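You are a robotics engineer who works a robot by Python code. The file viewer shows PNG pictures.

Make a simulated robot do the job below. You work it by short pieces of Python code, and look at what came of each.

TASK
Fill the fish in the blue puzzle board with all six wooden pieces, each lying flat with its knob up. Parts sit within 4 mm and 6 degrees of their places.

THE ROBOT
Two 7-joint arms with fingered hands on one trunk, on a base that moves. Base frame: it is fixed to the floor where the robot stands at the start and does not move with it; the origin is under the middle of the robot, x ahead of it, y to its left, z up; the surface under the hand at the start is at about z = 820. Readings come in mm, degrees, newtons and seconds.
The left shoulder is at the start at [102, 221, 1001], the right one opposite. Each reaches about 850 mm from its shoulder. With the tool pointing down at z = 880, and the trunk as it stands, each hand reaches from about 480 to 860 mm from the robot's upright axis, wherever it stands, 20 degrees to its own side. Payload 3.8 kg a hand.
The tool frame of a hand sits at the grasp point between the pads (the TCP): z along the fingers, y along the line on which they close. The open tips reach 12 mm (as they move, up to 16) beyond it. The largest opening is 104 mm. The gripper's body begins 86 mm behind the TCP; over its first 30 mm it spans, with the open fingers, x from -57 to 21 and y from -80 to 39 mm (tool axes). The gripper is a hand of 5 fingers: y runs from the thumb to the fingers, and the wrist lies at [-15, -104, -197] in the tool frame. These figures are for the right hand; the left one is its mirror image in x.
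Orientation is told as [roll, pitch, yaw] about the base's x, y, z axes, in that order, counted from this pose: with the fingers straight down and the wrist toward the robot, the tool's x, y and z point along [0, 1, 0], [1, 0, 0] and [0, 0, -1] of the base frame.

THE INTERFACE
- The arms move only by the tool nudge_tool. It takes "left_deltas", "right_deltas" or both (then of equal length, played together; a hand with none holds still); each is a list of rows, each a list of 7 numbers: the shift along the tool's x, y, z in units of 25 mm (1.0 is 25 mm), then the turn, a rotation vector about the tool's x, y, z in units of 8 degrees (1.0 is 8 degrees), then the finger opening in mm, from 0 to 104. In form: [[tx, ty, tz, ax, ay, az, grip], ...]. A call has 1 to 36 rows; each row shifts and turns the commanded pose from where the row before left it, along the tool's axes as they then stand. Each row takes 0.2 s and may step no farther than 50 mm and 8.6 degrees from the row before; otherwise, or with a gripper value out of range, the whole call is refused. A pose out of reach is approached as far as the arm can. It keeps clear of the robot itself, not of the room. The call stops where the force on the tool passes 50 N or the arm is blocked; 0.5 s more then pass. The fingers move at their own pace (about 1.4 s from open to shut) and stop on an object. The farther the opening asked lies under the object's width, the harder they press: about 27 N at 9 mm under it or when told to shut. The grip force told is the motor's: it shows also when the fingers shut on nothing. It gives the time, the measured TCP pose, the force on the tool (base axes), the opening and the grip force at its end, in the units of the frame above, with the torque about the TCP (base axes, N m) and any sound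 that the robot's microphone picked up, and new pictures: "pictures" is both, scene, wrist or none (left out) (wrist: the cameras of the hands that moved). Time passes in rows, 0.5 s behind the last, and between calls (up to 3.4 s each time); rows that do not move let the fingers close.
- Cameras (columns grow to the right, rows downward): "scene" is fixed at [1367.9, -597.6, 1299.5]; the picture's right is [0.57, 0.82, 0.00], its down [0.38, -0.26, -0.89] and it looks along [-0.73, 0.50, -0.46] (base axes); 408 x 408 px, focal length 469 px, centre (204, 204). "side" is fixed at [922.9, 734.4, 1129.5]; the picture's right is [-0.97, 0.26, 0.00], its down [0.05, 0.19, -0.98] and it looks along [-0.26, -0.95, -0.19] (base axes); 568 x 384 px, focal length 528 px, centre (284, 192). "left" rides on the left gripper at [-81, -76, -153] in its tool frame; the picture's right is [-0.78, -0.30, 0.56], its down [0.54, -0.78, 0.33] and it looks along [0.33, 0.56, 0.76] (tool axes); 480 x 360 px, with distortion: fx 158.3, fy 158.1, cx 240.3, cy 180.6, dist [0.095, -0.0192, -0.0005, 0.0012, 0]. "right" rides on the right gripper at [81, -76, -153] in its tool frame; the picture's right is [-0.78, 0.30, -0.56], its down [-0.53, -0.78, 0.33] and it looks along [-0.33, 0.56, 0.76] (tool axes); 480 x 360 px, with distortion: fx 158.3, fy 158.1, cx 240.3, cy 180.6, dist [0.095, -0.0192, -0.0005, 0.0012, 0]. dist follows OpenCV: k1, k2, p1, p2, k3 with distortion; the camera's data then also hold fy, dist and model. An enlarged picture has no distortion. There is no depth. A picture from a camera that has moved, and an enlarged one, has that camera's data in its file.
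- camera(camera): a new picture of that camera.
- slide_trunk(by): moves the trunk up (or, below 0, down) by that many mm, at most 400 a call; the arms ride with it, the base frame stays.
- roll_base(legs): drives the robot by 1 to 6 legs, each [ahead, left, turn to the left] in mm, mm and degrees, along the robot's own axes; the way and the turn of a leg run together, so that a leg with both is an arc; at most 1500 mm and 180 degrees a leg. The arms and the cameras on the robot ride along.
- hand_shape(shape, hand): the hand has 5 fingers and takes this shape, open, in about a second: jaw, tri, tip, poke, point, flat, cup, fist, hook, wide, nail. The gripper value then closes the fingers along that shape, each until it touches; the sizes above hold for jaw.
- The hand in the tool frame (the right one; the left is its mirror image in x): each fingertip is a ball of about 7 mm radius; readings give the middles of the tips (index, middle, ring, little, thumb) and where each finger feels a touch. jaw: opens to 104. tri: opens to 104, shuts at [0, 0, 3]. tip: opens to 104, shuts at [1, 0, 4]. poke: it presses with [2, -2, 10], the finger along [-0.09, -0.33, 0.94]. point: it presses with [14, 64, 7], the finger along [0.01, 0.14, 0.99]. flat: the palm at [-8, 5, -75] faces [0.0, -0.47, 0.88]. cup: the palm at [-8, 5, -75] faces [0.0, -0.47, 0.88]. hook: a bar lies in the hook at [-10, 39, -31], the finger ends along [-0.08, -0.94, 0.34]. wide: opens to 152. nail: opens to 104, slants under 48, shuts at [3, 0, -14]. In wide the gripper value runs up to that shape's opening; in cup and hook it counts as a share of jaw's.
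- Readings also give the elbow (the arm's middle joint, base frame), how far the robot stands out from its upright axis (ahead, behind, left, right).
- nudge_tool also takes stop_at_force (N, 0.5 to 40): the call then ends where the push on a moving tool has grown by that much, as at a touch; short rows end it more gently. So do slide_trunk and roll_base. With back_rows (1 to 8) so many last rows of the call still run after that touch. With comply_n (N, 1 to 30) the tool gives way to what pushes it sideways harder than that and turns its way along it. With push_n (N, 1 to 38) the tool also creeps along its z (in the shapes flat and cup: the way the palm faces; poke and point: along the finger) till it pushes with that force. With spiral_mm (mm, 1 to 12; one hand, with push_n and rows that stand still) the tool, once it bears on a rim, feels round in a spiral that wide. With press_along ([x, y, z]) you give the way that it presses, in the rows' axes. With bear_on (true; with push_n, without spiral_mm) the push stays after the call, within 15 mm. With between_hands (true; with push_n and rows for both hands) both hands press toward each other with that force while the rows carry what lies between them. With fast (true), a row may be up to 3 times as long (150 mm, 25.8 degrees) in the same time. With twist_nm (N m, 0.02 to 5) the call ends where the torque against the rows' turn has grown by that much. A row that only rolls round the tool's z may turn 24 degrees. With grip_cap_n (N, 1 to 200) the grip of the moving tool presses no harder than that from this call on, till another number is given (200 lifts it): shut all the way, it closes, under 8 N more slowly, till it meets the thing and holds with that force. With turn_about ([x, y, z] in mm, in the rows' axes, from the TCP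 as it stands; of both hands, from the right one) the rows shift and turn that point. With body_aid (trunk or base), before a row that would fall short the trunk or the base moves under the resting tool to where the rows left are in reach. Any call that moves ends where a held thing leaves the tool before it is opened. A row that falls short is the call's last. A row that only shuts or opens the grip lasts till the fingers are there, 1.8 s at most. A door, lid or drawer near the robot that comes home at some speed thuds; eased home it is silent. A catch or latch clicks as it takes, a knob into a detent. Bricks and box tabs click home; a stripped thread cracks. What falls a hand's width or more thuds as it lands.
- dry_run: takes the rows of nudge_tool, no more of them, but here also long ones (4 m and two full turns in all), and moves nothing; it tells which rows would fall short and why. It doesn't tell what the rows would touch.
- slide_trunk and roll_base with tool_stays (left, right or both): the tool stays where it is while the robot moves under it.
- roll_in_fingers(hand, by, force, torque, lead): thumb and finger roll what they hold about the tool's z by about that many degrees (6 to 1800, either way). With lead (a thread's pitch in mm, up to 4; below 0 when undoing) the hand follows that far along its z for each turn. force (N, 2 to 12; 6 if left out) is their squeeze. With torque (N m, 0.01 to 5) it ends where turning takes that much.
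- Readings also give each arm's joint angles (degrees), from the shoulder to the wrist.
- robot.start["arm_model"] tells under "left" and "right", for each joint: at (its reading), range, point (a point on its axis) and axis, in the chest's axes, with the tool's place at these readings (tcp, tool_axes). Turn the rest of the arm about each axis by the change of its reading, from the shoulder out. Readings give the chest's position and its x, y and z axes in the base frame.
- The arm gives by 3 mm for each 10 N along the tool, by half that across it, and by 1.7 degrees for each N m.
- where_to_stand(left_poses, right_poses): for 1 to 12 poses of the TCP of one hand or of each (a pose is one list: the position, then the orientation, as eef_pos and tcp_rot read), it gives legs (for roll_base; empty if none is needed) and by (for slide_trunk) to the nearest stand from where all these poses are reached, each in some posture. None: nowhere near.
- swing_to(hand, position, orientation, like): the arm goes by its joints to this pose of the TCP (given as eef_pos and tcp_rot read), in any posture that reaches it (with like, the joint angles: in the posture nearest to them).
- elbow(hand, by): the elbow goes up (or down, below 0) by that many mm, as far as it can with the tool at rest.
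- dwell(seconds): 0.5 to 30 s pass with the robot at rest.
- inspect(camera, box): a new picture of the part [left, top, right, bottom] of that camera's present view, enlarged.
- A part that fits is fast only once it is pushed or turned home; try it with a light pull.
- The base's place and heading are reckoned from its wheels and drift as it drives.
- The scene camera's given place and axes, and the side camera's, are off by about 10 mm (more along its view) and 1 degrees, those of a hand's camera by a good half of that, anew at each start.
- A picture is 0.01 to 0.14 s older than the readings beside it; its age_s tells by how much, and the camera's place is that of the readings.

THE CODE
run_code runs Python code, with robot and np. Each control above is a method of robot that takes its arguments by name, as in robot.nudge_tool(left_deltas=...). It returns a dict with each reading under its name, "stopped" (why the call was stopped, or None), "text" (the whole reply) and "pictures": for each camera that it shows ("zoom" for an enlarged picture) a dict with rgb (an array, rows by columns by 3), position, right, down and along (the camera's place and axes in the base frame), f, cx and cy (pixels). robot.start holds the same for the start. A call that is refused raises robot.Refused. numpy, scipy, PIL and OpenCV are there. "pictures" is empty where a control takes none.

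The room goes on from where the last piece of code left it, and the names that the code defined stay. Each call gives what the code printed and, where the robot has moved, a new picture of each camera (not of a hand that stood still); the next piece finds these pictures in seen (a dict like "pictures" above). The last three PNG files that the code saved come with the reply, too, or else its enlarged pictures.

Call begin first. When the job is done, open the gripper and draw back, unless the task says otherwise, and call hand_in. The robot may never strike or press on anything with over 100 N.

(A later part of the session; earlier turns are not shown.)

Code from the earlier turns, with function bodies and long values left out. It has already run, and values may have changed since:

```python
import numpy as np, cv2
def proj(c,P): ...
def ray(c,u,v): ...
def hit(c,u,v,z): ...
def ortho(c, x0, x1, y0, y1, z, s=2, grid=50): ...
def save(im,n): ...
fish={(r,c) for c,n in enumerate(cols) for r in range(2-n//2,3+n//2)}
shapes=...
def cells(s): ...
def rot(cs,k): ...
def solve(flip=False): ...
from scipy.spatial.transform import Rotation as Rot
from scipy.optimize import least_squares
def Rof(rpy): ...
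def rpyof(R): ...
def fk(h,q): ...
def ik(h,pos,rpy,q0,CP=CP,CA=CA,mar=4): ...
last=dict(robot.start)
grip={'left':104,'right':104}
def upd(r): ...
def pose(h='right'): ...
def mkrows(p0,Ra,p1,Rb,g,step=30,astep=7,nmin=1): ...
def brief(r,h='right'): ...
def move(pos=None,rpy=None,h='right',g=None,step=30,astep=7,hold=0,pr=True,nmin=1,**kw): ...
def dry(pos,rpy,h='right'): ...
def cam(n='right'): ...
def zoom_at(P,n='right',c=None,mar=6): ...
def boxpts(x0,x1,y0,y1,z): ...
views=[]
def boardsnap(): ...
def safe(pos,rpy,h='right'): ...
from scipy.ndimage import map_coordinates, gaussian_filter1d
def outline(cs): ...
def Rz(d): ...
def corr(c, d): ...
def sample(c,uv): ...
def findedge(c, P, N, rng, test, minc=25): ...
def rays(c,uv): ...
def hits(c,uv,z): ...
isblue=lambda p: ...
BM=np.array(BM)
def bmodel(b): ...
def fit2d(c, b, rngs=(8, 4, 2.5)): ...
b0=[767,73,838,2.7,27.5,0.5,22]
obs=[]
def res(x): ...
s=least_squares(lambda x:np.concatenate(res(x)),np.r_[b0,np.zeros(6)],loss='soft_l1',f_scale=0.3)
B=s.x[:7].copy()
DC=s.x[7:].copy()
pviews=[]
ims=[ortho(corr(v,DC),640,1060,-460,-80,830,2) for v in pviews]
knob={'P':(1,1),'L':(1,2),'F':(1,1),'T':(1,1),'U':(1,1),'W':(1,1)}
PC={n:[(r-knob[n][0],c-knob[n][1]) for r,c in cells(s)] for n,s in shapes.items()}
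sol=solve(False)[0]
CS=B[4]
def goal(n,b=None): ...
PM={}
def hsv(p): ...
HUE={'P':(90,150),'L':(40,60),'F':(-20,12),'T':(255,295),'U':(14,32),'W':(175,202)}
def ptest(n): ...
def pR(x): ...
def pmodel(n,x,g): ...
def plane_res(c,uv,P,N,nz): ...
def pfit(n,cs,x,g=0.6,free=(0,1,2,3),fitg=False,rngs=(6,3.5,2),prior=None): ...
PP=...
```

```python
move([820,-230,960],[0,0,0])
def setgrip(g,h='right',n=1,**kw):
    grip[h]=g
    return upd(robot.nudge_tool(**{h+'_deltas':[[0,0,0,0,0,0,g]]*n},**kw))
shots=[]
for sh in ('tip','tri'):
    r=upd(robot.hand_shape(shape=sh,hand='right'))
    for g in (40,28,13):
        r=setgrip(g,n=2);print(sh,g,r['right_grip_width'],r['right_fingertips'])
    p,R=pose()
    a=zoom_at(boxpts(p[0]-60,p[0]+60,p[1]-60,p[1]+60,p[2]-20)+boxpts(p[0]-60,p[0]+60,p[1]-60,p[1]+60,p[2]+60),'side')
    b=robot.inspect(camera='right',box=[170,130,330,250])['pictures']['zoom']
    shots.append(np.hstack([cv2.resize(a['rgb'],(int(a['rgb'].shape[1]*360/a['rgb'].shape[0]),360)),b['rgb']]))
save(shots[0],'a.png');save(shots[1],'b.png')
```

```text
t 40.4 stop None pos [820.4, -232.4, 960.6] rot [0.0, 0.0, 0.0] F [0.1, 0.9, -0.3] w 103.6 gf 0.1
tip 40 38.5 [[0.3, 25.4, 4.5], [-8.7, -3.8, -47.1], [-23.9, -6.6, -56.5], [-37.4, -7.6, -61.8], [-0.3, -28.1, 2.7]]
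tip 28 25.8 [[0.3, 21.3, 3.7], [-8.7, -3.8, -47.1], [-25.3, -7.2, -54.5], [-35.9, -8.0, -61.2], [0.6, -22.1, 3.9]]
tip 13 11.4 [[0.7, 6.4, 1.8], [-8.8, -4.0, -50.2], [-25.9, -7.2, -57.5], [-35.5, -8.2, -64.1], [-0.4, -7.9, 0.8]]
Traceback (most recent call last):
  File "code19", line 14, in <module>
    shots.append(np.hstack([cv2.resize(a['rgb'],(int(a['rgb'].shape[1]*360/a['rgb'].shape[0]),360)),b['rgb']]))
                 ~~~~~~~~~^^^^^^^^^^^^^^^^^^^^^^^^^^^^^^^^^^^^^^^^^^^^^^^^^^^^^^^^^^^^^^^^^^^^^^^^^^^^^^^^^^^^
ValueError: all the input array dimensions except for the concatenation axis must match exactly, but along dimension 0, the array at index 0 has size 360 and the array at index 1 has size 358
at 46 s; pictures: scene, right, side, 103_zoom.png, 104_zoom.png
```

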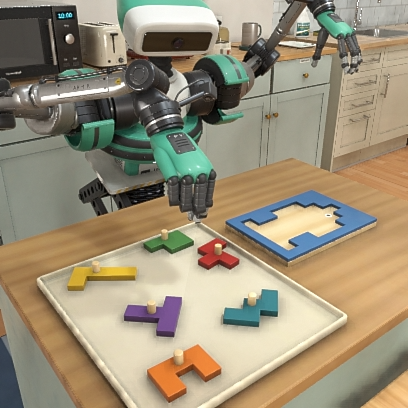

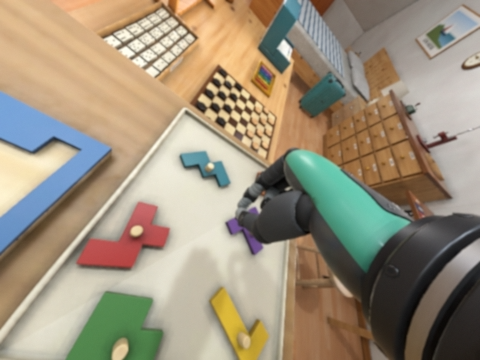

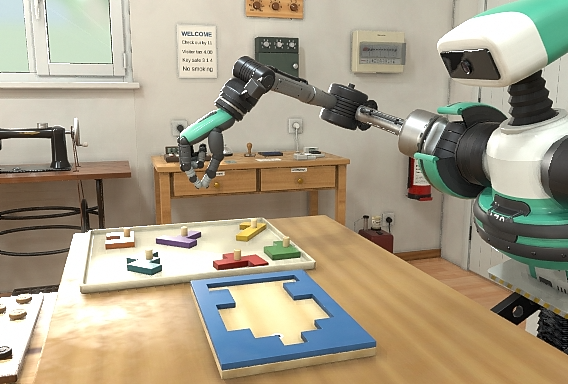

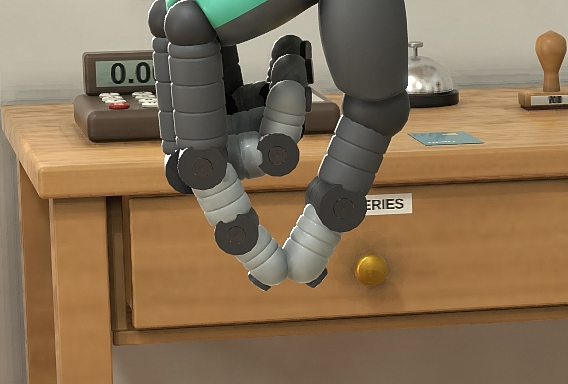

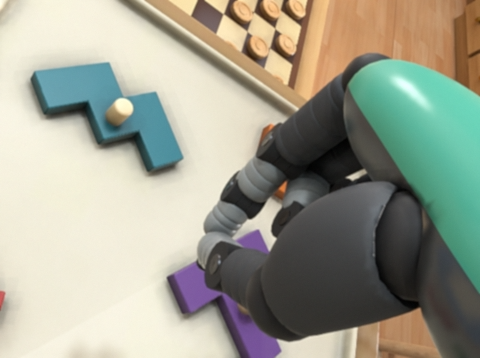

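```python
def hs(ims,h=360): return np.hstack([cv2.resize(i,(int(i.shape[1]*h/i.shape[0]),h),interpolation=cv2.INTER_AREA if i.shape[0]>h else cv2.INTER_CUBIC) for i in ims])
r=upd(robot.dwell(seconds=0.5));print(r['right_grip_width'],r['right_fingertips'],r['right_grip_force'])
shots=[]
r=upd(robot.hand_shape(shape='tri',hand='right'))
for g in (40,28,20,13):
    r=setgrip(g,n=4);print(g,r['right_grip_width'],r['right_fingertips'],r['right_grip_force'])
    if g in (28,13):
        p,R=pose()
        a=zoom_at(boxpts(p[0]-60,p[0]+60,p[1]-60,p[1]+60,p[2]-20)+boxpts(p[0]-60,p[0]+60,p[1]-60,p[1]+60,p[2]+60),'side')
        b=robot.inspect(camera='right',box=[170,130,330,250])['pictures']['zoom']
        d=zoom_at(boxpts(p[0]-40,p[0]+40,p[1]-40,p[1]+40,p[2]-20)+boxpts(p[0]-40,p[0]+40,p[1]-40,p[1]+40,p[2]+60),'scene')
        shots.append(hs([a['rgb'],b['rgb'],d['rgb']]))
save(shots[0],'a.png');save(shots[1],'b.png')
```

```text
14.2 [[0.4, 13.4, 4.6], [-9.1, -4.1, -46.8], [-24.3, -6.9, -56.2], [-37.3, -8.5, -61.6], [0.4, -14.0, 3.5]] 0.0
40 40.6 [[9.6, 26.7, 5.0], [-9.6, 26.4, 3.7], [-24.3, -6.9, -56.2], [-37.3, -8.5, -61.6], [-0.2, -28.0, 2.9]] 0.1
28 27.6 [[9.1, 20.6, 4.2], [-9.3, 20.9, 3.8], [-25.0, -7.6, -54.2], [-36.4, -8.5, -61.6], [0.4, -21.9, 3.1]] 0.0
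20 18.1 [[8.4, 16.7, 3.8], [-8.8, 17.5, 4.0], [-25.7, -7.6, -55.2], [-36.4, -8.5, -61.6], [0.1, -18.2, 2.7]] 0.0
13 12.6 [[8.8, 12.8, 3.3], [-9.4, 14.5, 4.0], [-24.7, -6.4, -55.3], [-35.7, -8.7, -60.3], [-0.2, -14.5, 3.1]] 0.0
at 54 s; pictures: scene, side, a.png, b.png
```

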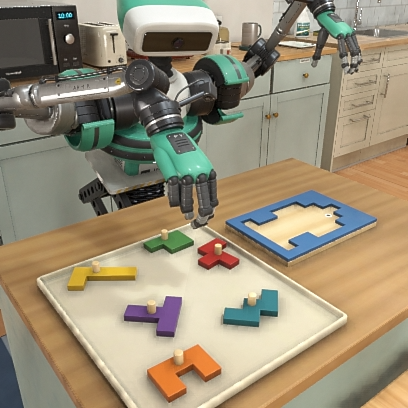

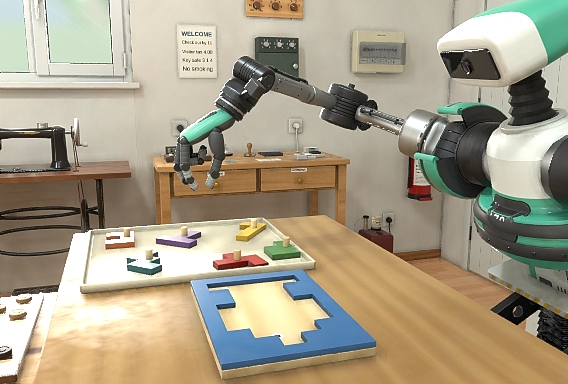

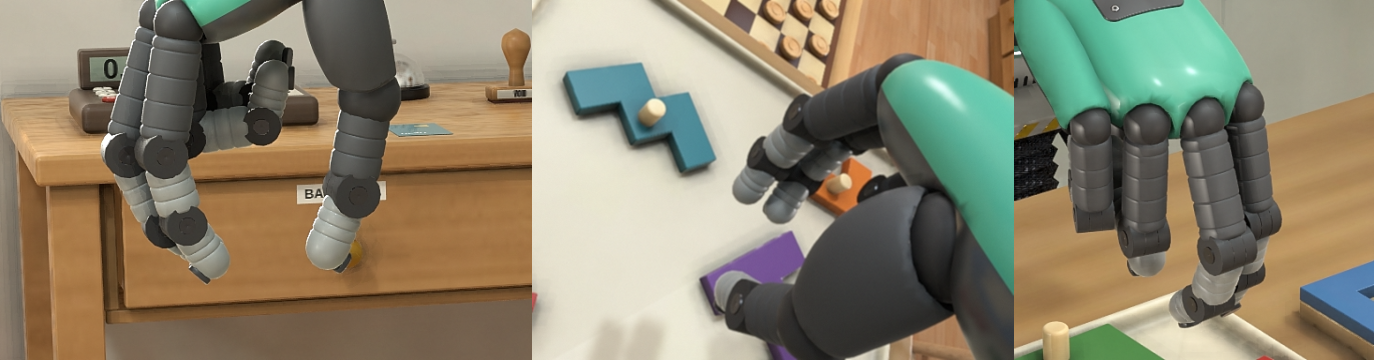

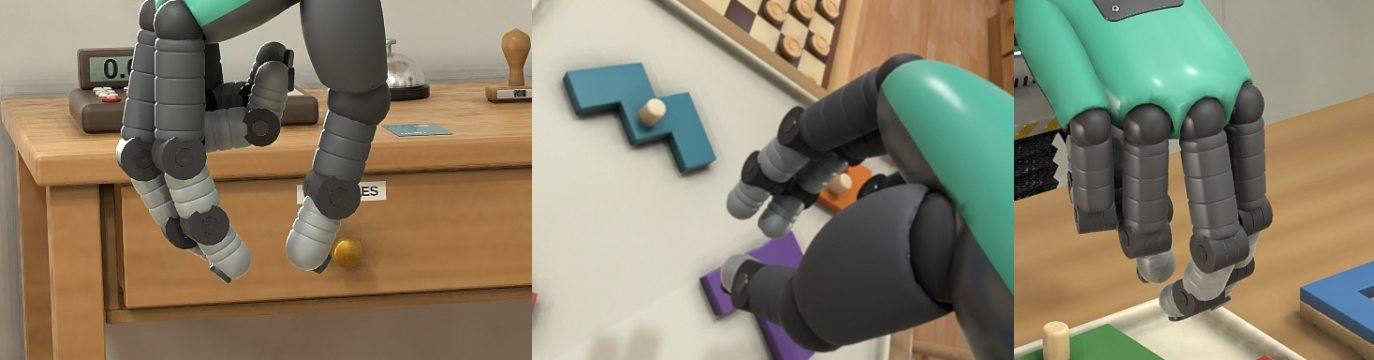

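```python
setgrip(28)
move([775,-265,865],[0,0,0],hold=2)
def down(dz,step=1.5,f=2.5,h='right',**kw):
    p0,Ra=pose(h)
    rows=mkrows(p0,Ra,p0+[0,0,-dz],Ra,grip[h],step)
    r=upd(robot.nudge_tool(**{h+'_deltas':rows},stop_at_force=f,**kw));brief(r,h);return r
move([775,-265,848],[0,0,0],hold=2)
r=down(28,1.0)
print(r['text'])
r=upd(robot.dwell(seconds=0.6));brief(r);print(r['right_fingertips'])
p,R=pose()
a=zoom_at(boxpts(p[0]-50,p[0]+50,p[1]-50,p[1]+50,p[2]-20)+boxpts(p[0]-50,p[0]+50,p[1]-50,p[1]+50,p[2]+30),'scene')
```

```text
t 56.1 stop None pos [775.0, -264.4, 866.8] rot [0.1, 0.1, 0.0] F [-0.4, -0.3, 0.7] w 26.4 gf 0.0
t 56.8 stop None pos [773.9, -264.8, 847.0] rot [0.1, 0.1, 0.0] F [0.5, -0.1, 0.0] w 26.4 gf 0.1
t 60.0 stop stopped in row 14 (right hand): the force on the tool changed by as much as was asked; the commanded pose now lies on the row's line, as far along as the tool got pos [776.5, -265.7, 841.4] rot [0.1, 0.1, 0.0] F [0.1, 0.1, 1.1] w 26.8 gf 0.0
time: 60.0
left_eef_pos: [499.4, 417.4, 1086.5]
left_tcp_rot: [0.0, -0.1, 0.3]
left_ft_force: [0.0, 0.2, 0.3]
left_ft_torque: [0.02, -0.02, -0.01]
left_grip_width: 103.6
left_grip_force: 0.0
left_shape: jaw
left_fingertips: [[-5.6, 58.7, 2.8], [10.8, 58.2, 4.5], [27.8, 60.0, 0.2], [42.8, 56.8, -19.7], [0.3, -58.6, 2.0]]
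left_joint angles: [98.5, 121.3, -28.6, 120.1, 118.4, -93.7, 12.7]
left_elbow: [155.4, 478.7, 1055.8]
right_eef_pos: [776.5, -265.7, 841.4]
right_tcp_rot: [0.1, 0.1, 0.0]
right_ft_force: [0.1, 0.1, 1.1]
right_ft_torque: [-0.03, -0.01, 0.01]
right_grip_width: 26.8
right_grip_force: 0.0
right_shape: tri
right_fingertips: [[9.3, 20.8, 3.8], [-9.0, 21.2, 3.8], [-24.7, -6.4, -55.3], [-35.7, -8.7, -60.3], [-0.4, -22.6, 2.9]]
right_joint angles: [127.6, 69.5, -106.7, 113.9, 68.9, -62.6, 50.5]
right_elbow: [412.3, -486.5, 1038.5]
right joints allow a turn about the tool's z of: [150.0, -190.0]
trunk travel left (down, up): [-103.0, 353.0]
robot x, y, heading: [191.5, 4.5, -0.2]
stands out: [647.0, 338.0, 549.0, 556.0]
chest position: [252.3, 0.3, 1023.6]
chest axes: [[0.9476, -0.0027, -0.3194], [0.0028, 1.0, -0.0001], [0.3194, -0.0009, 0.9476]]
stopped in row 14 (right hand): the force on the tool changed by as much as was asked; the commanded pose now lies on the row's line, as far along as the tool got
t 60.6 stop None pos [776.6, -265.8, 841.4] rot [0.1, 0.1, 0.0] F [0.2, -0.5, 0.2] w 26.8 gf 0.1
[[9.3, 20.8, 3.8], [-9.0, 21.2, 3.8], [-24.7, -6.4, -55.3], [-35.7, -8.7, -60.3], [-0.4, -22.6, 2.9]]
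at 61 s; pictures: scene, right, left, side, 129_zoom.png
```

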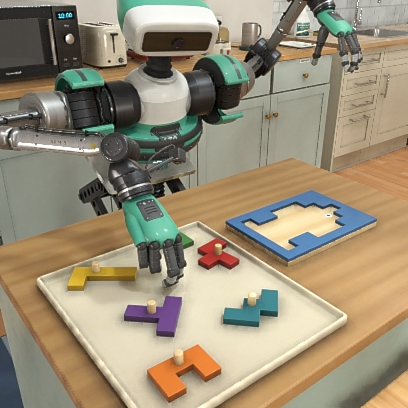

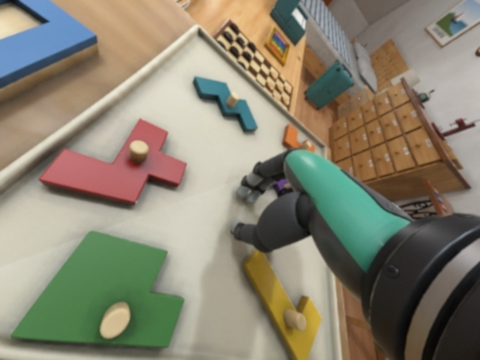

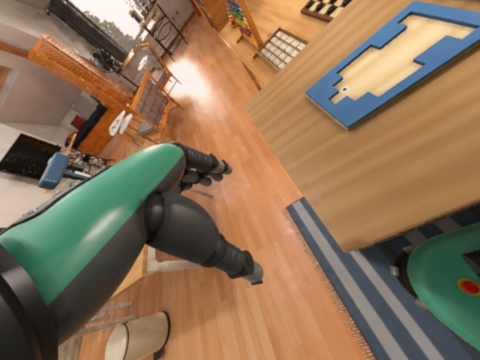

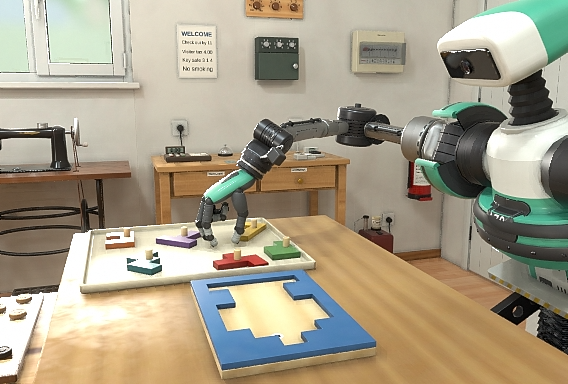

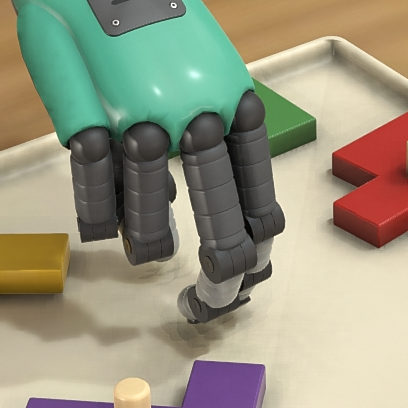

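```python
def rel(d,dyaw=0,h='right',hold=2,n=1,pr=True,**kw):
    p0,Ra=pose(h)
    rows=mkrows(p0,Ra,p0+np.array(d,float),Rz(dyaw)@Ra,grip[h],25,6,n)+[[0,0,0,0,0,0,grip[h]]]*hold
    r=upd(robot.nudge_tool(**{h+'_deltas':rows},**kw))
    if pr: brief(r,h)
    return r
for i in range(14):
    r=rel([0,0,-1],hold=3);print('   ',r['chest position'],r['chest axes'][2],[k for k in r if 'touch' in k or 'mean' in k])
    if r['right_ft_force'][2]>2: break
print(r['text'])
```

```text
t 61.5 stop None pos [773.9, -266.1, 839.8] rot [0.1, 0.1, 0.0] F [0.2, -0.4, 0.1] w 26.8 gf 0.0
    [252.4, 0.3, 1023.6] [0.3194, -0.0009, 0.9476] ['left_mean force', 'right_mean force']
t 62.4 stop None pos [774.2, -266.2, 839.5] rot [0.1, 0.1, 0.0] F [0.6, 0.1, 0.3] w 26.8 gf 0.1
    [252.4, 0.3, 1023.6] [0.3194, -0.0009, 0.9476] ['left_mean force', 'right_mean force']
t 63.3 stop None pos [774.4, -266.0, 838.7] rot [0.1, 0.1, 0.0] F [-0.3, 0.4, 0.2] w 26.8 gf 0.0
    [252.4, 0.3, 1023.6] [0.3194, -0.0009, 0.9476] ['left_mean force', 'right_mean force']
t 64.2 stop None pos [774.5, -266.4, 837.7] rot [0.1, 0.1, 0.0] F [0.2, 0.3, 1.9] w 26.8 gf 0.0
    [252.4, 0.3, 1023.6] [0.3193, -0.0009, 0.9476] ['left_mean force', 'right_mean force', 'right_touch']
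t 65.1 stop None pos [775.3, -265.6, 838.1] rot [0.1, 0.1, 0.0] F [-0.1, 0.7, 1.0] w 26.7 gf 0.1
    [252.3, 0.3, 1023.7] [0.3193, -0.0008, 0.9477] ['left_mean force', 'right_mean force', 'right_touch']
t 66.1 stop None pos [775.5, -265.6, 838.0] rot [0.1, 0.0, 0.0] F [-0.4, -0.4, 1.9] w 28.2 gf 0.0
    [252.1, 0.4, 1023.7] [0.3191, -0.0008, 0.9477] ['left_mean force', 'right_mean force', 'right_touch']
t 67.2 stop None pos [775.3, -265.3, 838.3] rot [0.1, 0.1, 0.0] F [-0.6, -1.1, 6.4] w 27.0 gf 0.1
    [251.8, 0.4, 1023.7] [0.3187, -0.0008, 0.9479] ['left_mean force', 'right_mean force', 'right_touch']
time: 67.2
left_eef_pos: [499.0, 417.5, 1086.5]
left_tcp_rot: [0.0, -0.2, 0.3]
left_ft_force: [-0.1, 0.5, 0.2]
left_mean force: [0.1, 0.29, 0.12]
left_ft_torque: [-0.03, 0.01, -0.01]
left_grip_width: 103.6
left_grip_force: 0.0
left_shape: jaw
left_fingertips: [[-5.6, 58.7, 2.8], [10.8, 58.2, 4.5], [27.8, 60.0, 0.2], [42.8, 56.8, -19.7], [0.3, -58.6, 2.0]]
left_joint angles: [98.5, 121.3, -28.7, 120.1, 118.4, -93.7, 12.7]
left_elbow: [155.4, 478.7, 1055.8]
right_eef_pos: [775.3, -265.3, 838.3]
right_tcp_rot: [0.1, 0.1, 0.0]
right_ft_force: [-0.6, -1.1, 6.4]
right_mean force: [0.55, -0.75, 6.02]
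right_ft_torque: [-0.01, 0.14, 0.04]
right_grip_width: 27.0
right_grip_force: 0.1
right_shape: tri
right_fingertips: [[7.9, 21.1, 3.8], [-9.0, 21.2, 3.8], [-24.7, -6.4, -55.3], [-35.7, -8.7, -60.3], [-0.4, -22.6, 2.9]]
right_touch: [-, -, -, -, [3.3, -24.3, 12.1]]
right_joint angles: [127.0, 69.4, -106.7, 113.9, 68.3, -62.1, 50.8]
right_elbow: [412.1, -484.2, 1036.6]
right joints allow a turn about the tool's z of: [150.0, -190.0]
trunk travel left (down, up): [-103.0, 353.0]
robot x, y, heading: [191.5, 4.4, -0.2]
stands out: [647.0, 338.0, 549.0, 555.0]
chest position: [251.8, 0.4, 1023.7]
chest axes: [[0.9479, -0.0028, -0.3187], [0.0029, 1.0, -0.0002], [0.3187, -0.0008, 0.9479]]
at 67 s; pictures: scene, right, side
```

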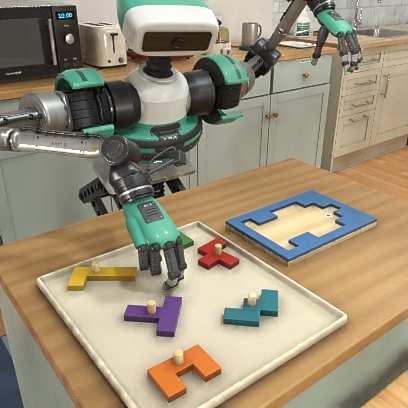

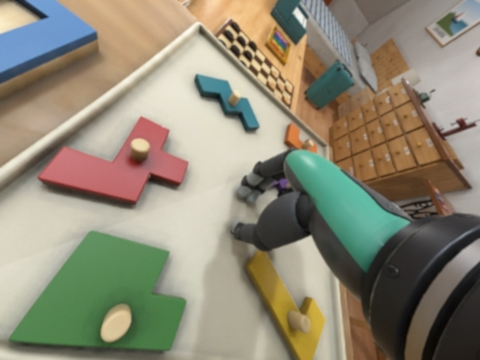

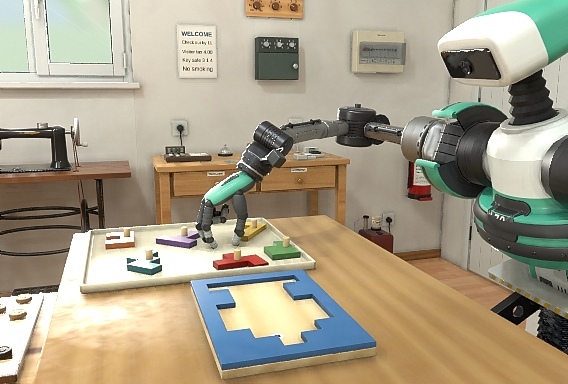

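```python
rel([0,0,40],n=3)
ZB=838.5
def resfix(y):
    x=np.r_[y[:2],ZB,y[2:]];return res(x)
for it in range(2):
    y0=np.r_[B[:2],B[3:],DC]
    s=least_squares(lambda y:np.concatenate(resfix(y)),y0,loss='soft_l1',f_scale=0.5)
    B=np.r_[s.x[:2],ZB,s.x[2:6]];DC=s.x[6:].copy()
print(B,DC);CS=B[4]
for v in views:
    b,uv,ok,m=fit2d(corr(v,DC),B,(4,2.5));print((b-B).round(2),ok.sum(),round(m,2))
for n,vi in [('P',0),('F',0),('W',2),('L',1),('T',3),('U',1)]:
    x=np.array(PP[n]);x[2]=836
    x,g,k,m=pfit(n,[corr(pviews[vi],DC)],x,g=0.75);print(n,vi,x,round(g,2),k,round(m,2))
    PP[n]=x
```

```text
t 68.3 stop None pos [773.4, -266.0, 874.0] rot [-0.3, -0.1, 0.0] F [0.5, -0.2, 0.0] w 27.6 gf 0.0
[764.19  76.91 838.5    1.86  27.88   0.45  21.93] [-1.26  0.34 -1.98 -0.12 -0.58  0.95]
[-0.12 -0.23  0.    0.01 -0.05  0.   -0.03] 232 0.07
[ 0.56  0.2   0.    0.05  0.02  0.   -0.02] 225 0.07
[ 0.1  -0.13  0.    0.05 -0.08  0.    0.01] 204 0.09
[-0.3  -0.13  0.   -0.03  0.06  0.    0.36] 206 0.1
[ 0.1   0.02  0.   -0.08  0.1   0.    0.05] 232 0.06
[-1.98 -0.04  0.   -0.02 -0.04  0.   -0.16] 227 0.11
[-0.24  1.1   0.   -0.04 -0.05  0.    0.06] 230 0.07
[ 0.25 -1.01  0.   -0.07 -0.07  0.   -0.1 ] 246 0.11
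[ 0.17  0.2   0.    0.04 -0.01  0.    0.  ] 247 0.07
P 0 [ 666.14 -202.14  838.52    4.68    0.      0.  ] 0.75 80 0.07
F 0 [ 770.44 -146.7   834.33   12.06    0.      0.  ] 0.75 96 0.06
W 2 [ 921.68 -189.72  834.02 -132.81    0.      0.  ] 0.75 96 0.13
L 1 [ 695.34 -356.97  837.67  -33.69    0.      0.  ] 0.75 96 0.11
T 3 [ 848.16 -330.44  835.8    49.09    0.      0.  ] 0.75 96 0.16
U 1 [ 958.77 -351.82  836.52    1.04    0.      0.  ] 0.75 67 0.14
at 68 s; pictures: scene, right, side
```

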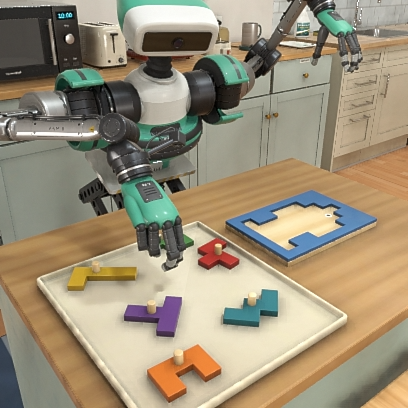

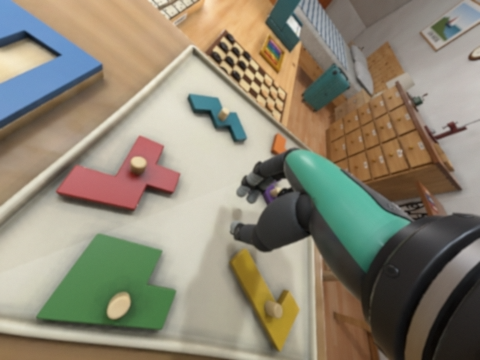

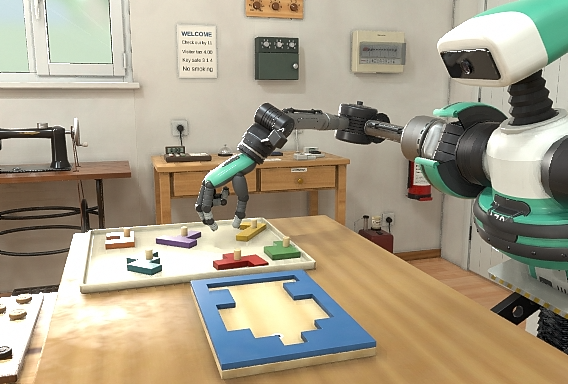

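```python
ZP=836.0;GP=0.75
def piecepts(n,x,mar=6):
    P,N=pmodel(n,np.array(list(x)+[0]*(6-len(x)),float),-mar);return np.r_[P,P-[0,0,10]]
def overlay(c,items,s=2):
    im=cv2.resize(c['rgb'],None,fx=s,fy=s,interpolation=cv2.INTER_CUBIC)
    for P,col in items:
        for u,v in proj(c,P)*s:
            if abs(u)<5000 and abs(v)<5000: cv2.circle(im,(int(u*16-8),int(v*16-8)),20,col,-1,cv2.LINE_AA,4)
    return im
def tipsw():
    p,R=pose();return np.array(last['right_fingertips'])@R.T+p
def look_tray(n,free=(0,1,3)):
    x=np.array(PP[n]);x[2]=ZP
    z=corr(zoom_at(piecepts(n,x,12)),DC)
    x,g,k,m=pfit(n,[z],x,g=GP,free=free);print(n,x,k,round(m,2))
    x2,*_=pfit(n,[z],x,g=GP,rngs=(2,));print('  free z',x2)
    PP[n]=x
    th=np.linspace(0,6.28,24);kn=np.c_[6.5*np.cos(th),6.5*np.sin(th),th*0]+x[:3]
    save(overlay(z,[(pmodel(n,x,GP)[0],(255,0,255)),(kn+[0,0,18],(255,0,0)),(kn,(0,0,255)),(tipsw()[[0,1,4]],(0,255,0))]),'a.png')
    return z
def grasp_xy(n,yaw): return PP[n][:2]-1.7*np.array([np.cos(np.radians(yaw)),np.sin(np.radians(yaw))])
setgrip(32)
move([775,-266,895],[0,0,0],pr=False)
r=move([*grasp_xy('P',0),885],[0,0,0],hold=2);print(r['right_elbow'])
z=look_tray('P')
```

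```text
t 71.2 stop None pos [664.6, -201.3, 885.4] rot [0.5, 0.0, -0.2] F [0.7, -0.1, -0.2] w 30.9 gf 0.0
[385.9, -494.4, 1047.2]
P [ 666.19 -202.58  836.      4.44    0.      0.  ] 67 0.17
  free z [ 667.23 -203.08  833.82    4.34    0.      0.  ]
at 71 s; pictures: scene, right, side, a.png
```

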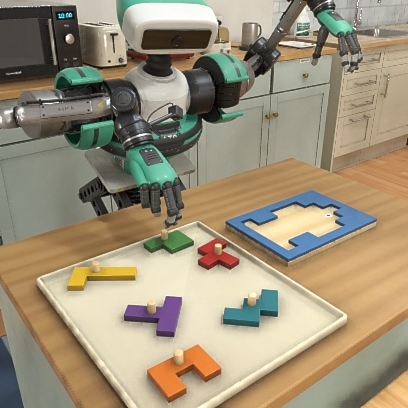

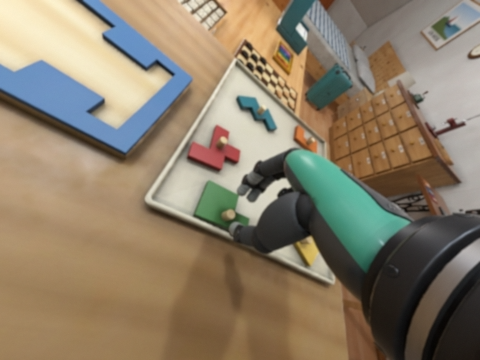

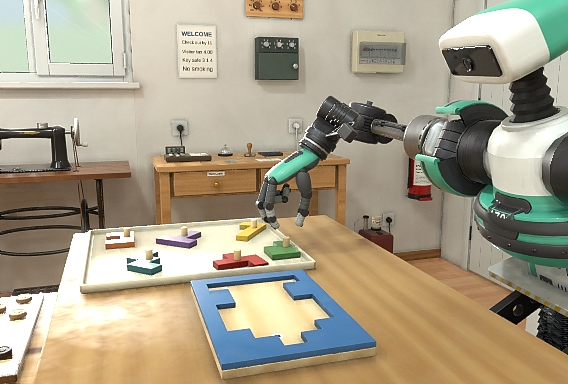

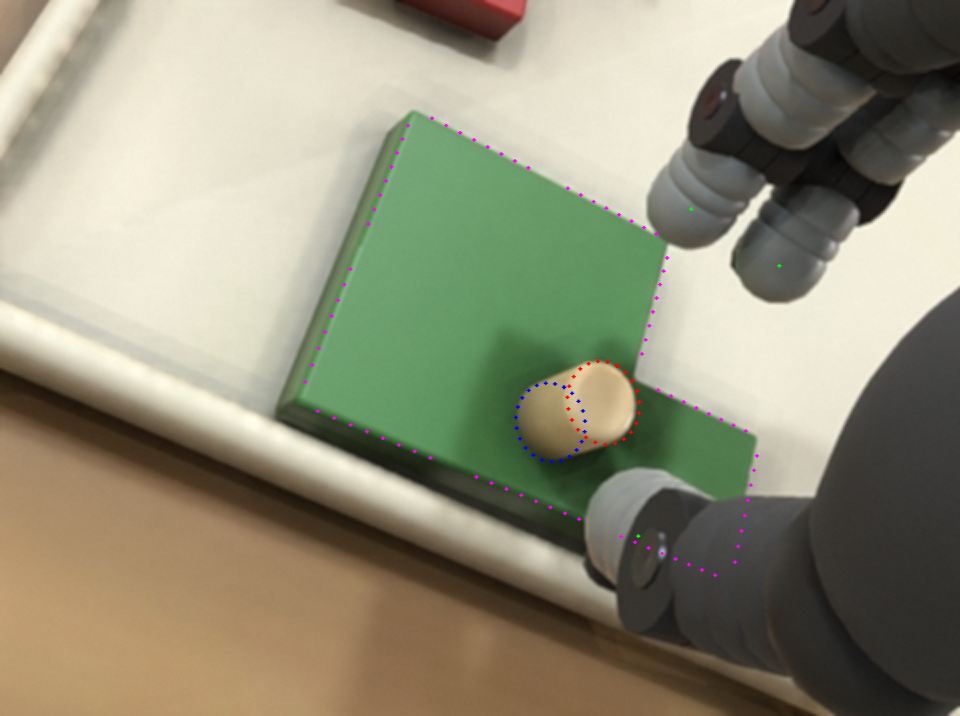

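```python
setgrip(28)
YP=-45
assert safe([*grasp_xy('P',YP),875],[0,0,YP])
r=move([*grasp_xy('P',YP),880],[0,0,YP],hold=2);print(r['right_elbow'])
z=look_tray('P')
r=move([*grasp_xy('P',YP),868],[0,0,YP],hold=2,nmin=2)
r=move([*grasp_xy('P',YP),851],[0,0,YP],hold=2,step=3,stop_at_force=3)
z=look_tray('P')
p,R=pose();print('knob in tool',R.T@(PP['P'][:3]-p),r.get('right_touch'))
```

```text
t 74.0 stop None pos [665.4, -201.4, 882.1] rot [0.0, -0.2, -44.9] F [0.1, -0.1, -0.2] w 27.4 gf 0.0
[460.0, -445.0, 1081.1]
P [ 667.   -203.44  836.      4.53    0.      0.  ] 80 0.12
  free z [ 666.98 -203.35  836.15    4.54    0.      0.  ]
t 74.9 stop None pos [666.6, -201.5, 866.9] rot [-0.1, -0.2, -44.7] F [0.5, 0.3, 0.4] w 27.4 gf 0.1
t 76.7 stop None pos [665.5, -203.0, 851.1] rot [0.3, 0.4, -45.3] F [0.1, 0.3, -0.4] w 27.4 gf 0.0
P [ 665.83 -202.39  836.      4.37    0.      0.  ] 63 0.17
  free z [ 665.85 -202.52  835.73    4.32    0.      0.  ]
knob in tool [ 0.58 -0.1  15.1 ] None
at 77 s; pictures: scene, right, side, a.png
```

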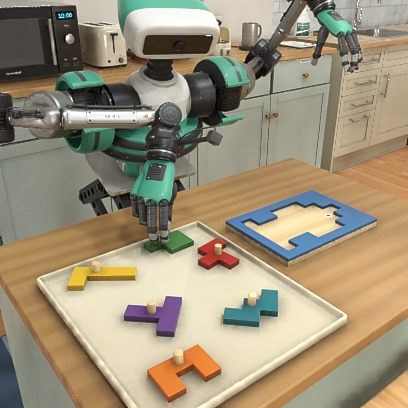

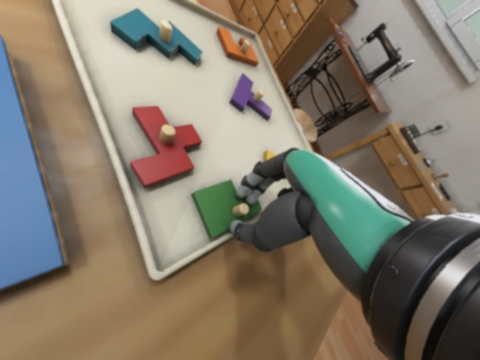

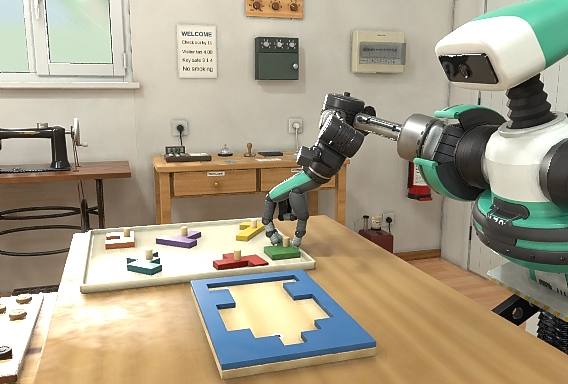

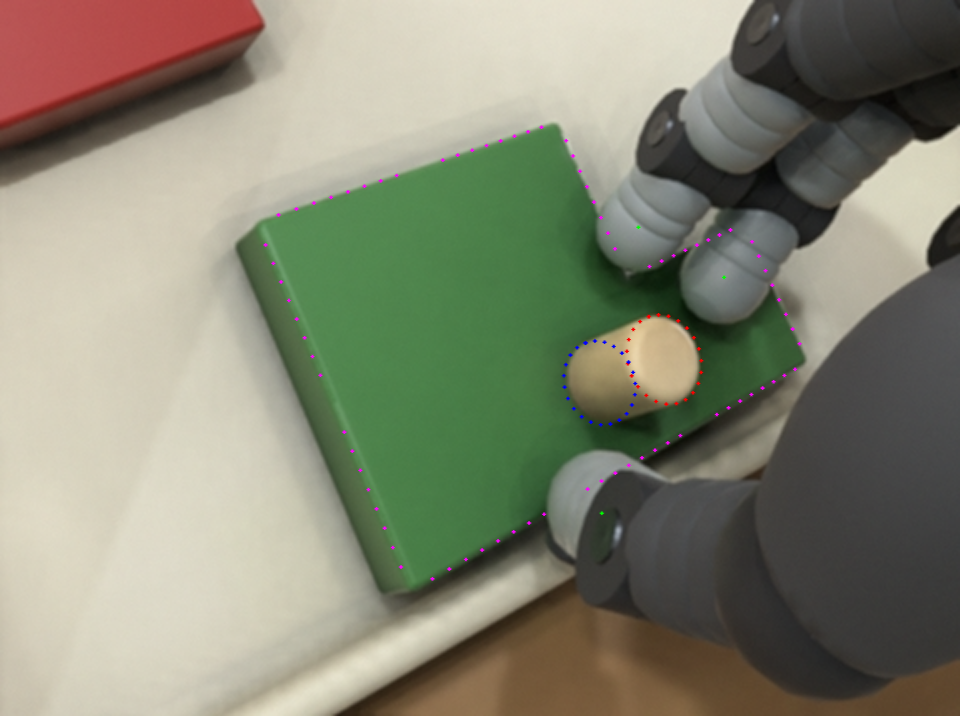

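```python
r=setgrip(0,n=4,grip_cap_n=10);brief(r);print(r['right_fingertips'],r.get('right_touch'))
def toT(x):
    T=np.eye(4);T[:3,:3]=pR(x);T[:3,3]=x[:3];return T
def fromT(T):
    R=T[:3,:3];nz=R[:,2]
    # R = Ry(b) Rx(a) Rz(yaw)
    a=-np.degrees(np.arcsin(nz[1]));b=np.degrees(np.arctan2(nz[0],nz[2]))
    Q=Rot.from_euler('xyz',[a,b,0],degrees=True).as_matrix().T@R
    return np.array([*T[:3,3],np.degrees(np.arctan2(Q[1,0],Q[0,0])),a,b])
def Ttool():
    p,R=pose();T=np.eye(4);T[:3,:3]=R;T[:3,3]=p;return T
TH=np.linalg.inv(Ttool())@toT(PP['P'])
def look_held(n,free=(0,1,2,3,4,5),rngs=(4,2.5,1.5),c=None,fn='a.png'):
    global TH
    x=fromT(Ttool()@TH)
    z=corr(zoom_at(piecepts(n,x,6),c=c),DC)
    x,g,k,m=pfit(n,[z],x,g=GP,free=free,rngs=rngs)
    TH=np.linalg.inv(Ttool())@toT(x)
    print('held',n,x,k,round(m,2),'in tool',TH[:3,3],'normal',np.degrees(TH[:2,2]))
    th=np.linspace(0,6.28,24);kn=np.c_[6.5*np.cos(th),6.5*np.sin(th),th*0]@pR(x).T+x[:3]
    save(overlay(z,[(pmodel(n,x,GP)[0],(255,0,255)),(kn+18*pR(x)[:,2],(255,0,0)),(kn,(0,0,255))]),fn)
    return z,x
z,x=look_held('P')
r=rel([0,0,30],n=5);print(r['right_fingertips'],r.get('right_touch'))
z,x=look_held('P',fn='b.png')
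a=zoom_at(boxpts(x[0]-50,x[0]+50,x[1]-50,x[1]+50,x[2]-20)+boxpts(x[0]-50,x[0]+50,x[1]-50,x[1]+50,x[2]+40),'side');save(a['rgb'],'c.png')
```

```text
t 78.6 stop None pos [665.6, -203.0, 851.2] rot [0.3, 0.4, -45.3] F [-0.3, -0.4, 0.2] w 2.7 gf 7.9
[[9.8, 10.2, 4.0], [-8.9, 7.8, 3.8], [-25.0, -7.1, -61.2], [-36.5, -8.3, -66.4], [-0.1, -9.1, 3.1]] [[6.0, 7.1, 4.2], [-3.9, 6.4, 5.2], None, None, [0.4, -3.9, 3.7]]
held P [ 668.56 -204.75  836.53    7.76    2.06    1.56] 49 0.06 in tool [ 0.79  3.43 14.65] normal [-0.05  2.16]
t 80.2 stop None pos [664.8, -203.3, 882.1] rot [0.2, 0.4, -45.3] F [-0.6, -0.1, -0.5] w 3.2 gf 9.3
[[9.2, 9.8, 3.7], [-8.4, 7.5, 2.5], [-25.0, -4.0, -64.6], [-37.9, -6.0, -69.5], [-0.1, -9.1, 3.1]] [[5.6, 6.9, 4.3], [-5.1, 4.9, 3.8], None, None, [1.6, -3.1, 2.8]]
held P [ 668.98 -204.85  868.24    6.17    2.9     3.62] 53 0.09 in tool [ 1.83  4.14 13.84] normal [0.73 4.2 ]
at 80 s; pictures: scene, right, side, a.png, b.png, c.png
```

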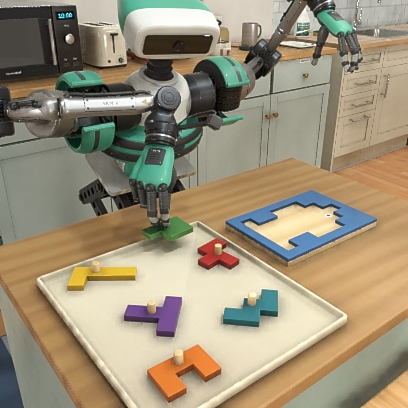

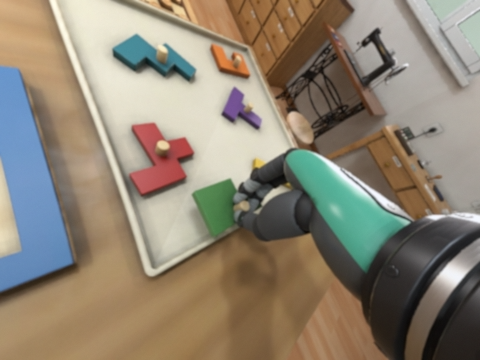

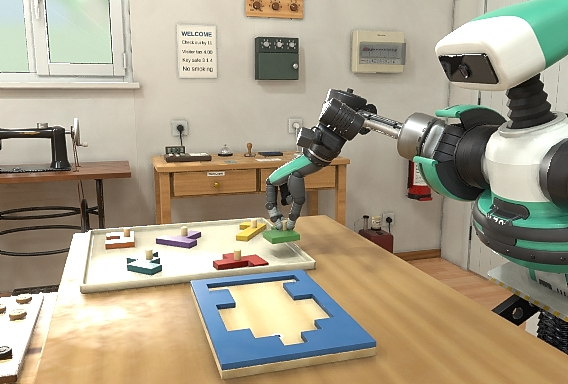

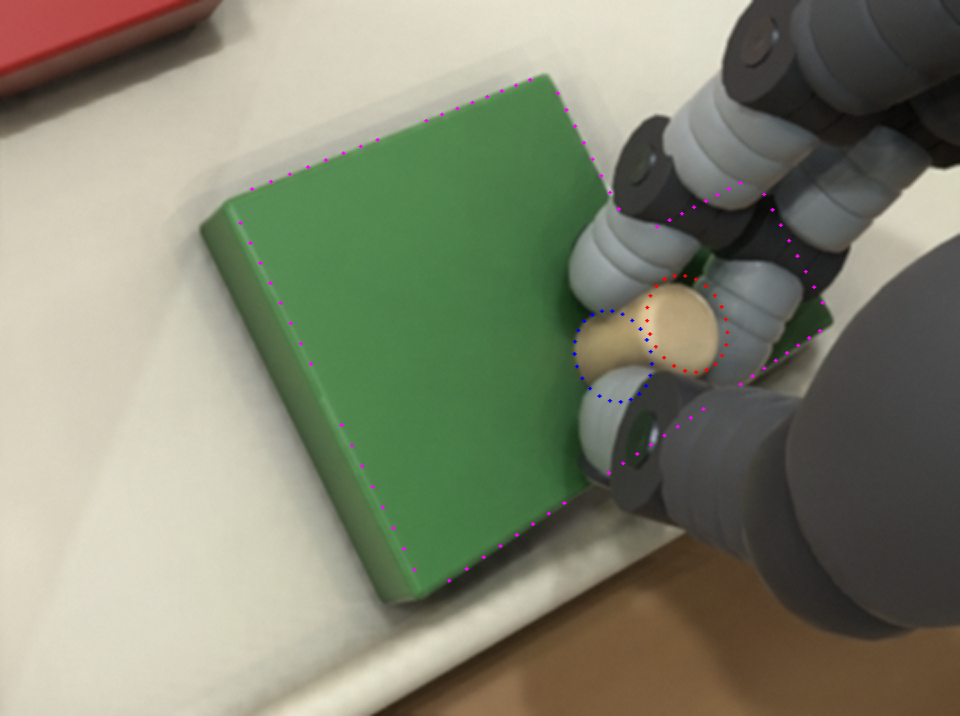

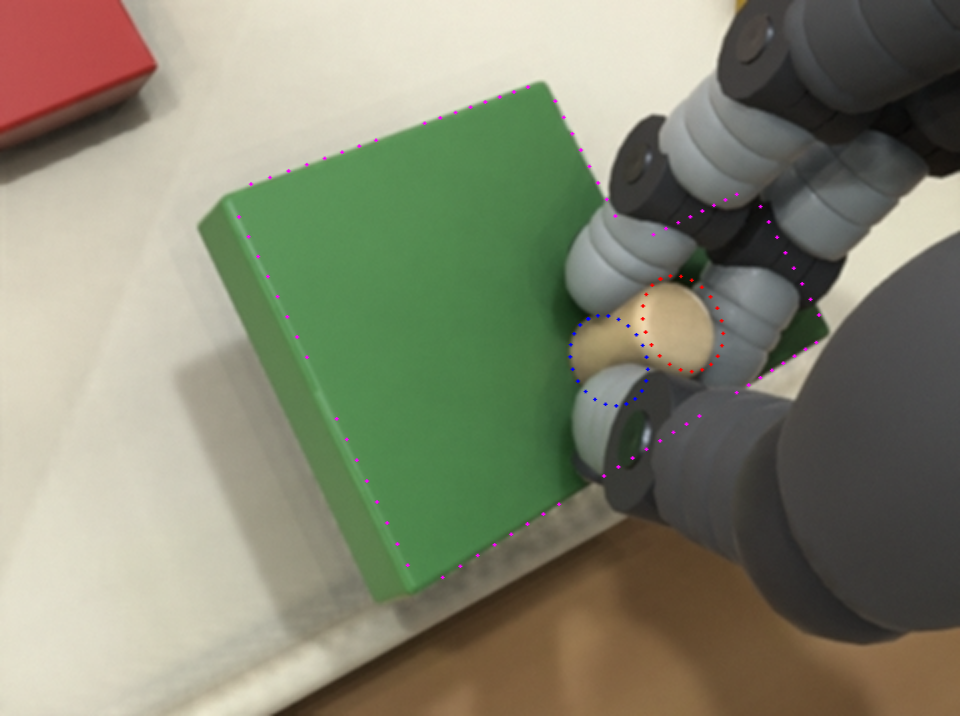

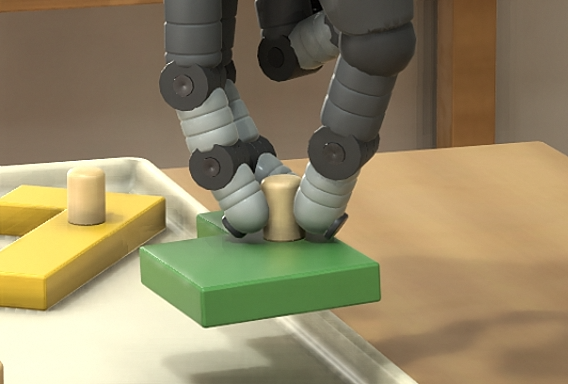

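```python
def edges2(c,P,T,O,rng,test,minc=18):
    # P edge points, T tangents, O outward 3D hints; image-space search, rng in mm
    uv=proj(c,P);t=proj(c,P+T*.5)-uv;t/=np.linalg.norm(t,axis=1,keepdims=True)
    nn=np.c_[-t[:,1],t[:,0]];sg=np.sign(((proj(c,P+O*.5)-uv)*nn).sum(1));nn*=sg[:,None]
    sc=np.linalg.norm(P-c['position'],axis=1)/c['f']
    sc=((P-c['position'])@c['along'])/c['f']
    out=uv.copy();ok=np.zeros(len(P),bool);im=c.setdefault('_f',c['rgb'].astype(np.float32))
    H,W=im.shape[:2]
    for i in range(len(P)):
        L=max(rng/sc[i],3.5);ts=np.arange(-L,L+1e-6,0.25);q=uv[i]+nn[i]*ts[:,None]
        if q.min()<1 or q[:,0].max()>W-1 or q[:,1].max()>H-1: continue
        p=cv2.remap(im,(q[:,0]-.5).astype(np.float32)[None],(q[:,1]-.5).astype(np.float32)[None],cv2.INTER_LINEAR)[0]
        ref=p[:3].mean(0)
        if not test(ref): continue
        d=np.linalg.norm(p-ref,axis=1);g=np.linalg.norm(gaussian_filter1d(p,2.5,axis=0,order=1,mode='nearest'),axis=1)
        idx=np.where(d>max(minc,0.3*d.max()))[0]
        if len(idx)==0: continue
        j=idx[0]
        while j+1<len(ts) and g[j+1]>g[j]: j+=1
        while j>0 and g[j-1]>g[j]: j-=1
        if j<3 or j>len(ts)-4 or g[j]<1.0: continue
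        lo=j;hi=j
        while lo>0 and 0.6*g[j]<g[lo-1]<=g[lo]+1e-6: lo-=1
        while hi<len(ts)-1 and 0.6*g[j]<g[hi+1]<=g[hi]+1e-6: hi+=1
        w=g[lo:hi+1]-0.6*g[j];out[i]=uv[i]+nn[i]*(ts[lo:hi+1]*w).sum()/w.sum();ok[i]=True
    return out,nn,sc,ok
def eres(c,P,ob,off=0):
    uv,nn,sc,ok=ob
    return (((uv[ok]-proj(c,P[ok]))*nn[ok]).sum(1))*sc[ok]-off
placed={}
def bsel():
    keep=np.ones(len(BM),bool)
    for n in placed:
        for r,c in sol[n][0]:
            keep&=~((BM[:,4]==0)&(np.abs(BM[:,:2]-[2-r,3.5-c]).max(1)<0.6))
    return keep
def wcorr(c,d,ctr):
    Q=Rot.from_rotvec(np.radians(d[3:6])).as_matrix();o=dict(c)
    o['position']=Q@(c['position']-ctr)+ctr+d[:3]
    for k in('right','down','along'): o[k]=Q@c[k]
    return o
def camfit(cs,rngs=(4,2,1.2),sig=(3,3,2,.3,.3,.5),d=None,pr=True):
    P,N=bmodel(B);k=bsel();P=P[k];N=N[k];T=np.cross([0,0,1],N);ctr=B[:3]
    d=np.zeros(6) if d is None else np.array(d,float)
    for rg in rngs:
        ob=[edges2(wcorr(c,d,ctr),P,T,N,rg,isblue) for c in cs]
        f=lambda y:np.r_[np.concatenate([eres(wcorr(c,y,ctr),P,o) for c,o in zip(cs,ob)]),0.15*y/np.array(sig)]
        s=least_squares(f,d,loss='cauchy' if rg<3 else 'soft_l1',f_scale=0.2);d=s.x
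    if pr: print('camfit',cs[0].get('cam'),d,sum(o[3].sum() for o in ob),round(np.median(abs(s.fun)),3))
    return d
cs_={n:cam(n) for n in('side','scene')}
DW={}
for n,guess in(('side',[0,0,0]),('scene',[0,0,0])):
    z=zoom_at(boxpts(660,870,-70,220,838),n,cs_[n],mar=15)
    save(overlay(z,[(bmodel(B)[0],(255,0,255))]),n+'.png');cs_[n+'z']=z
```

```text
at 80 s; pictures: side.png, scene.png
```

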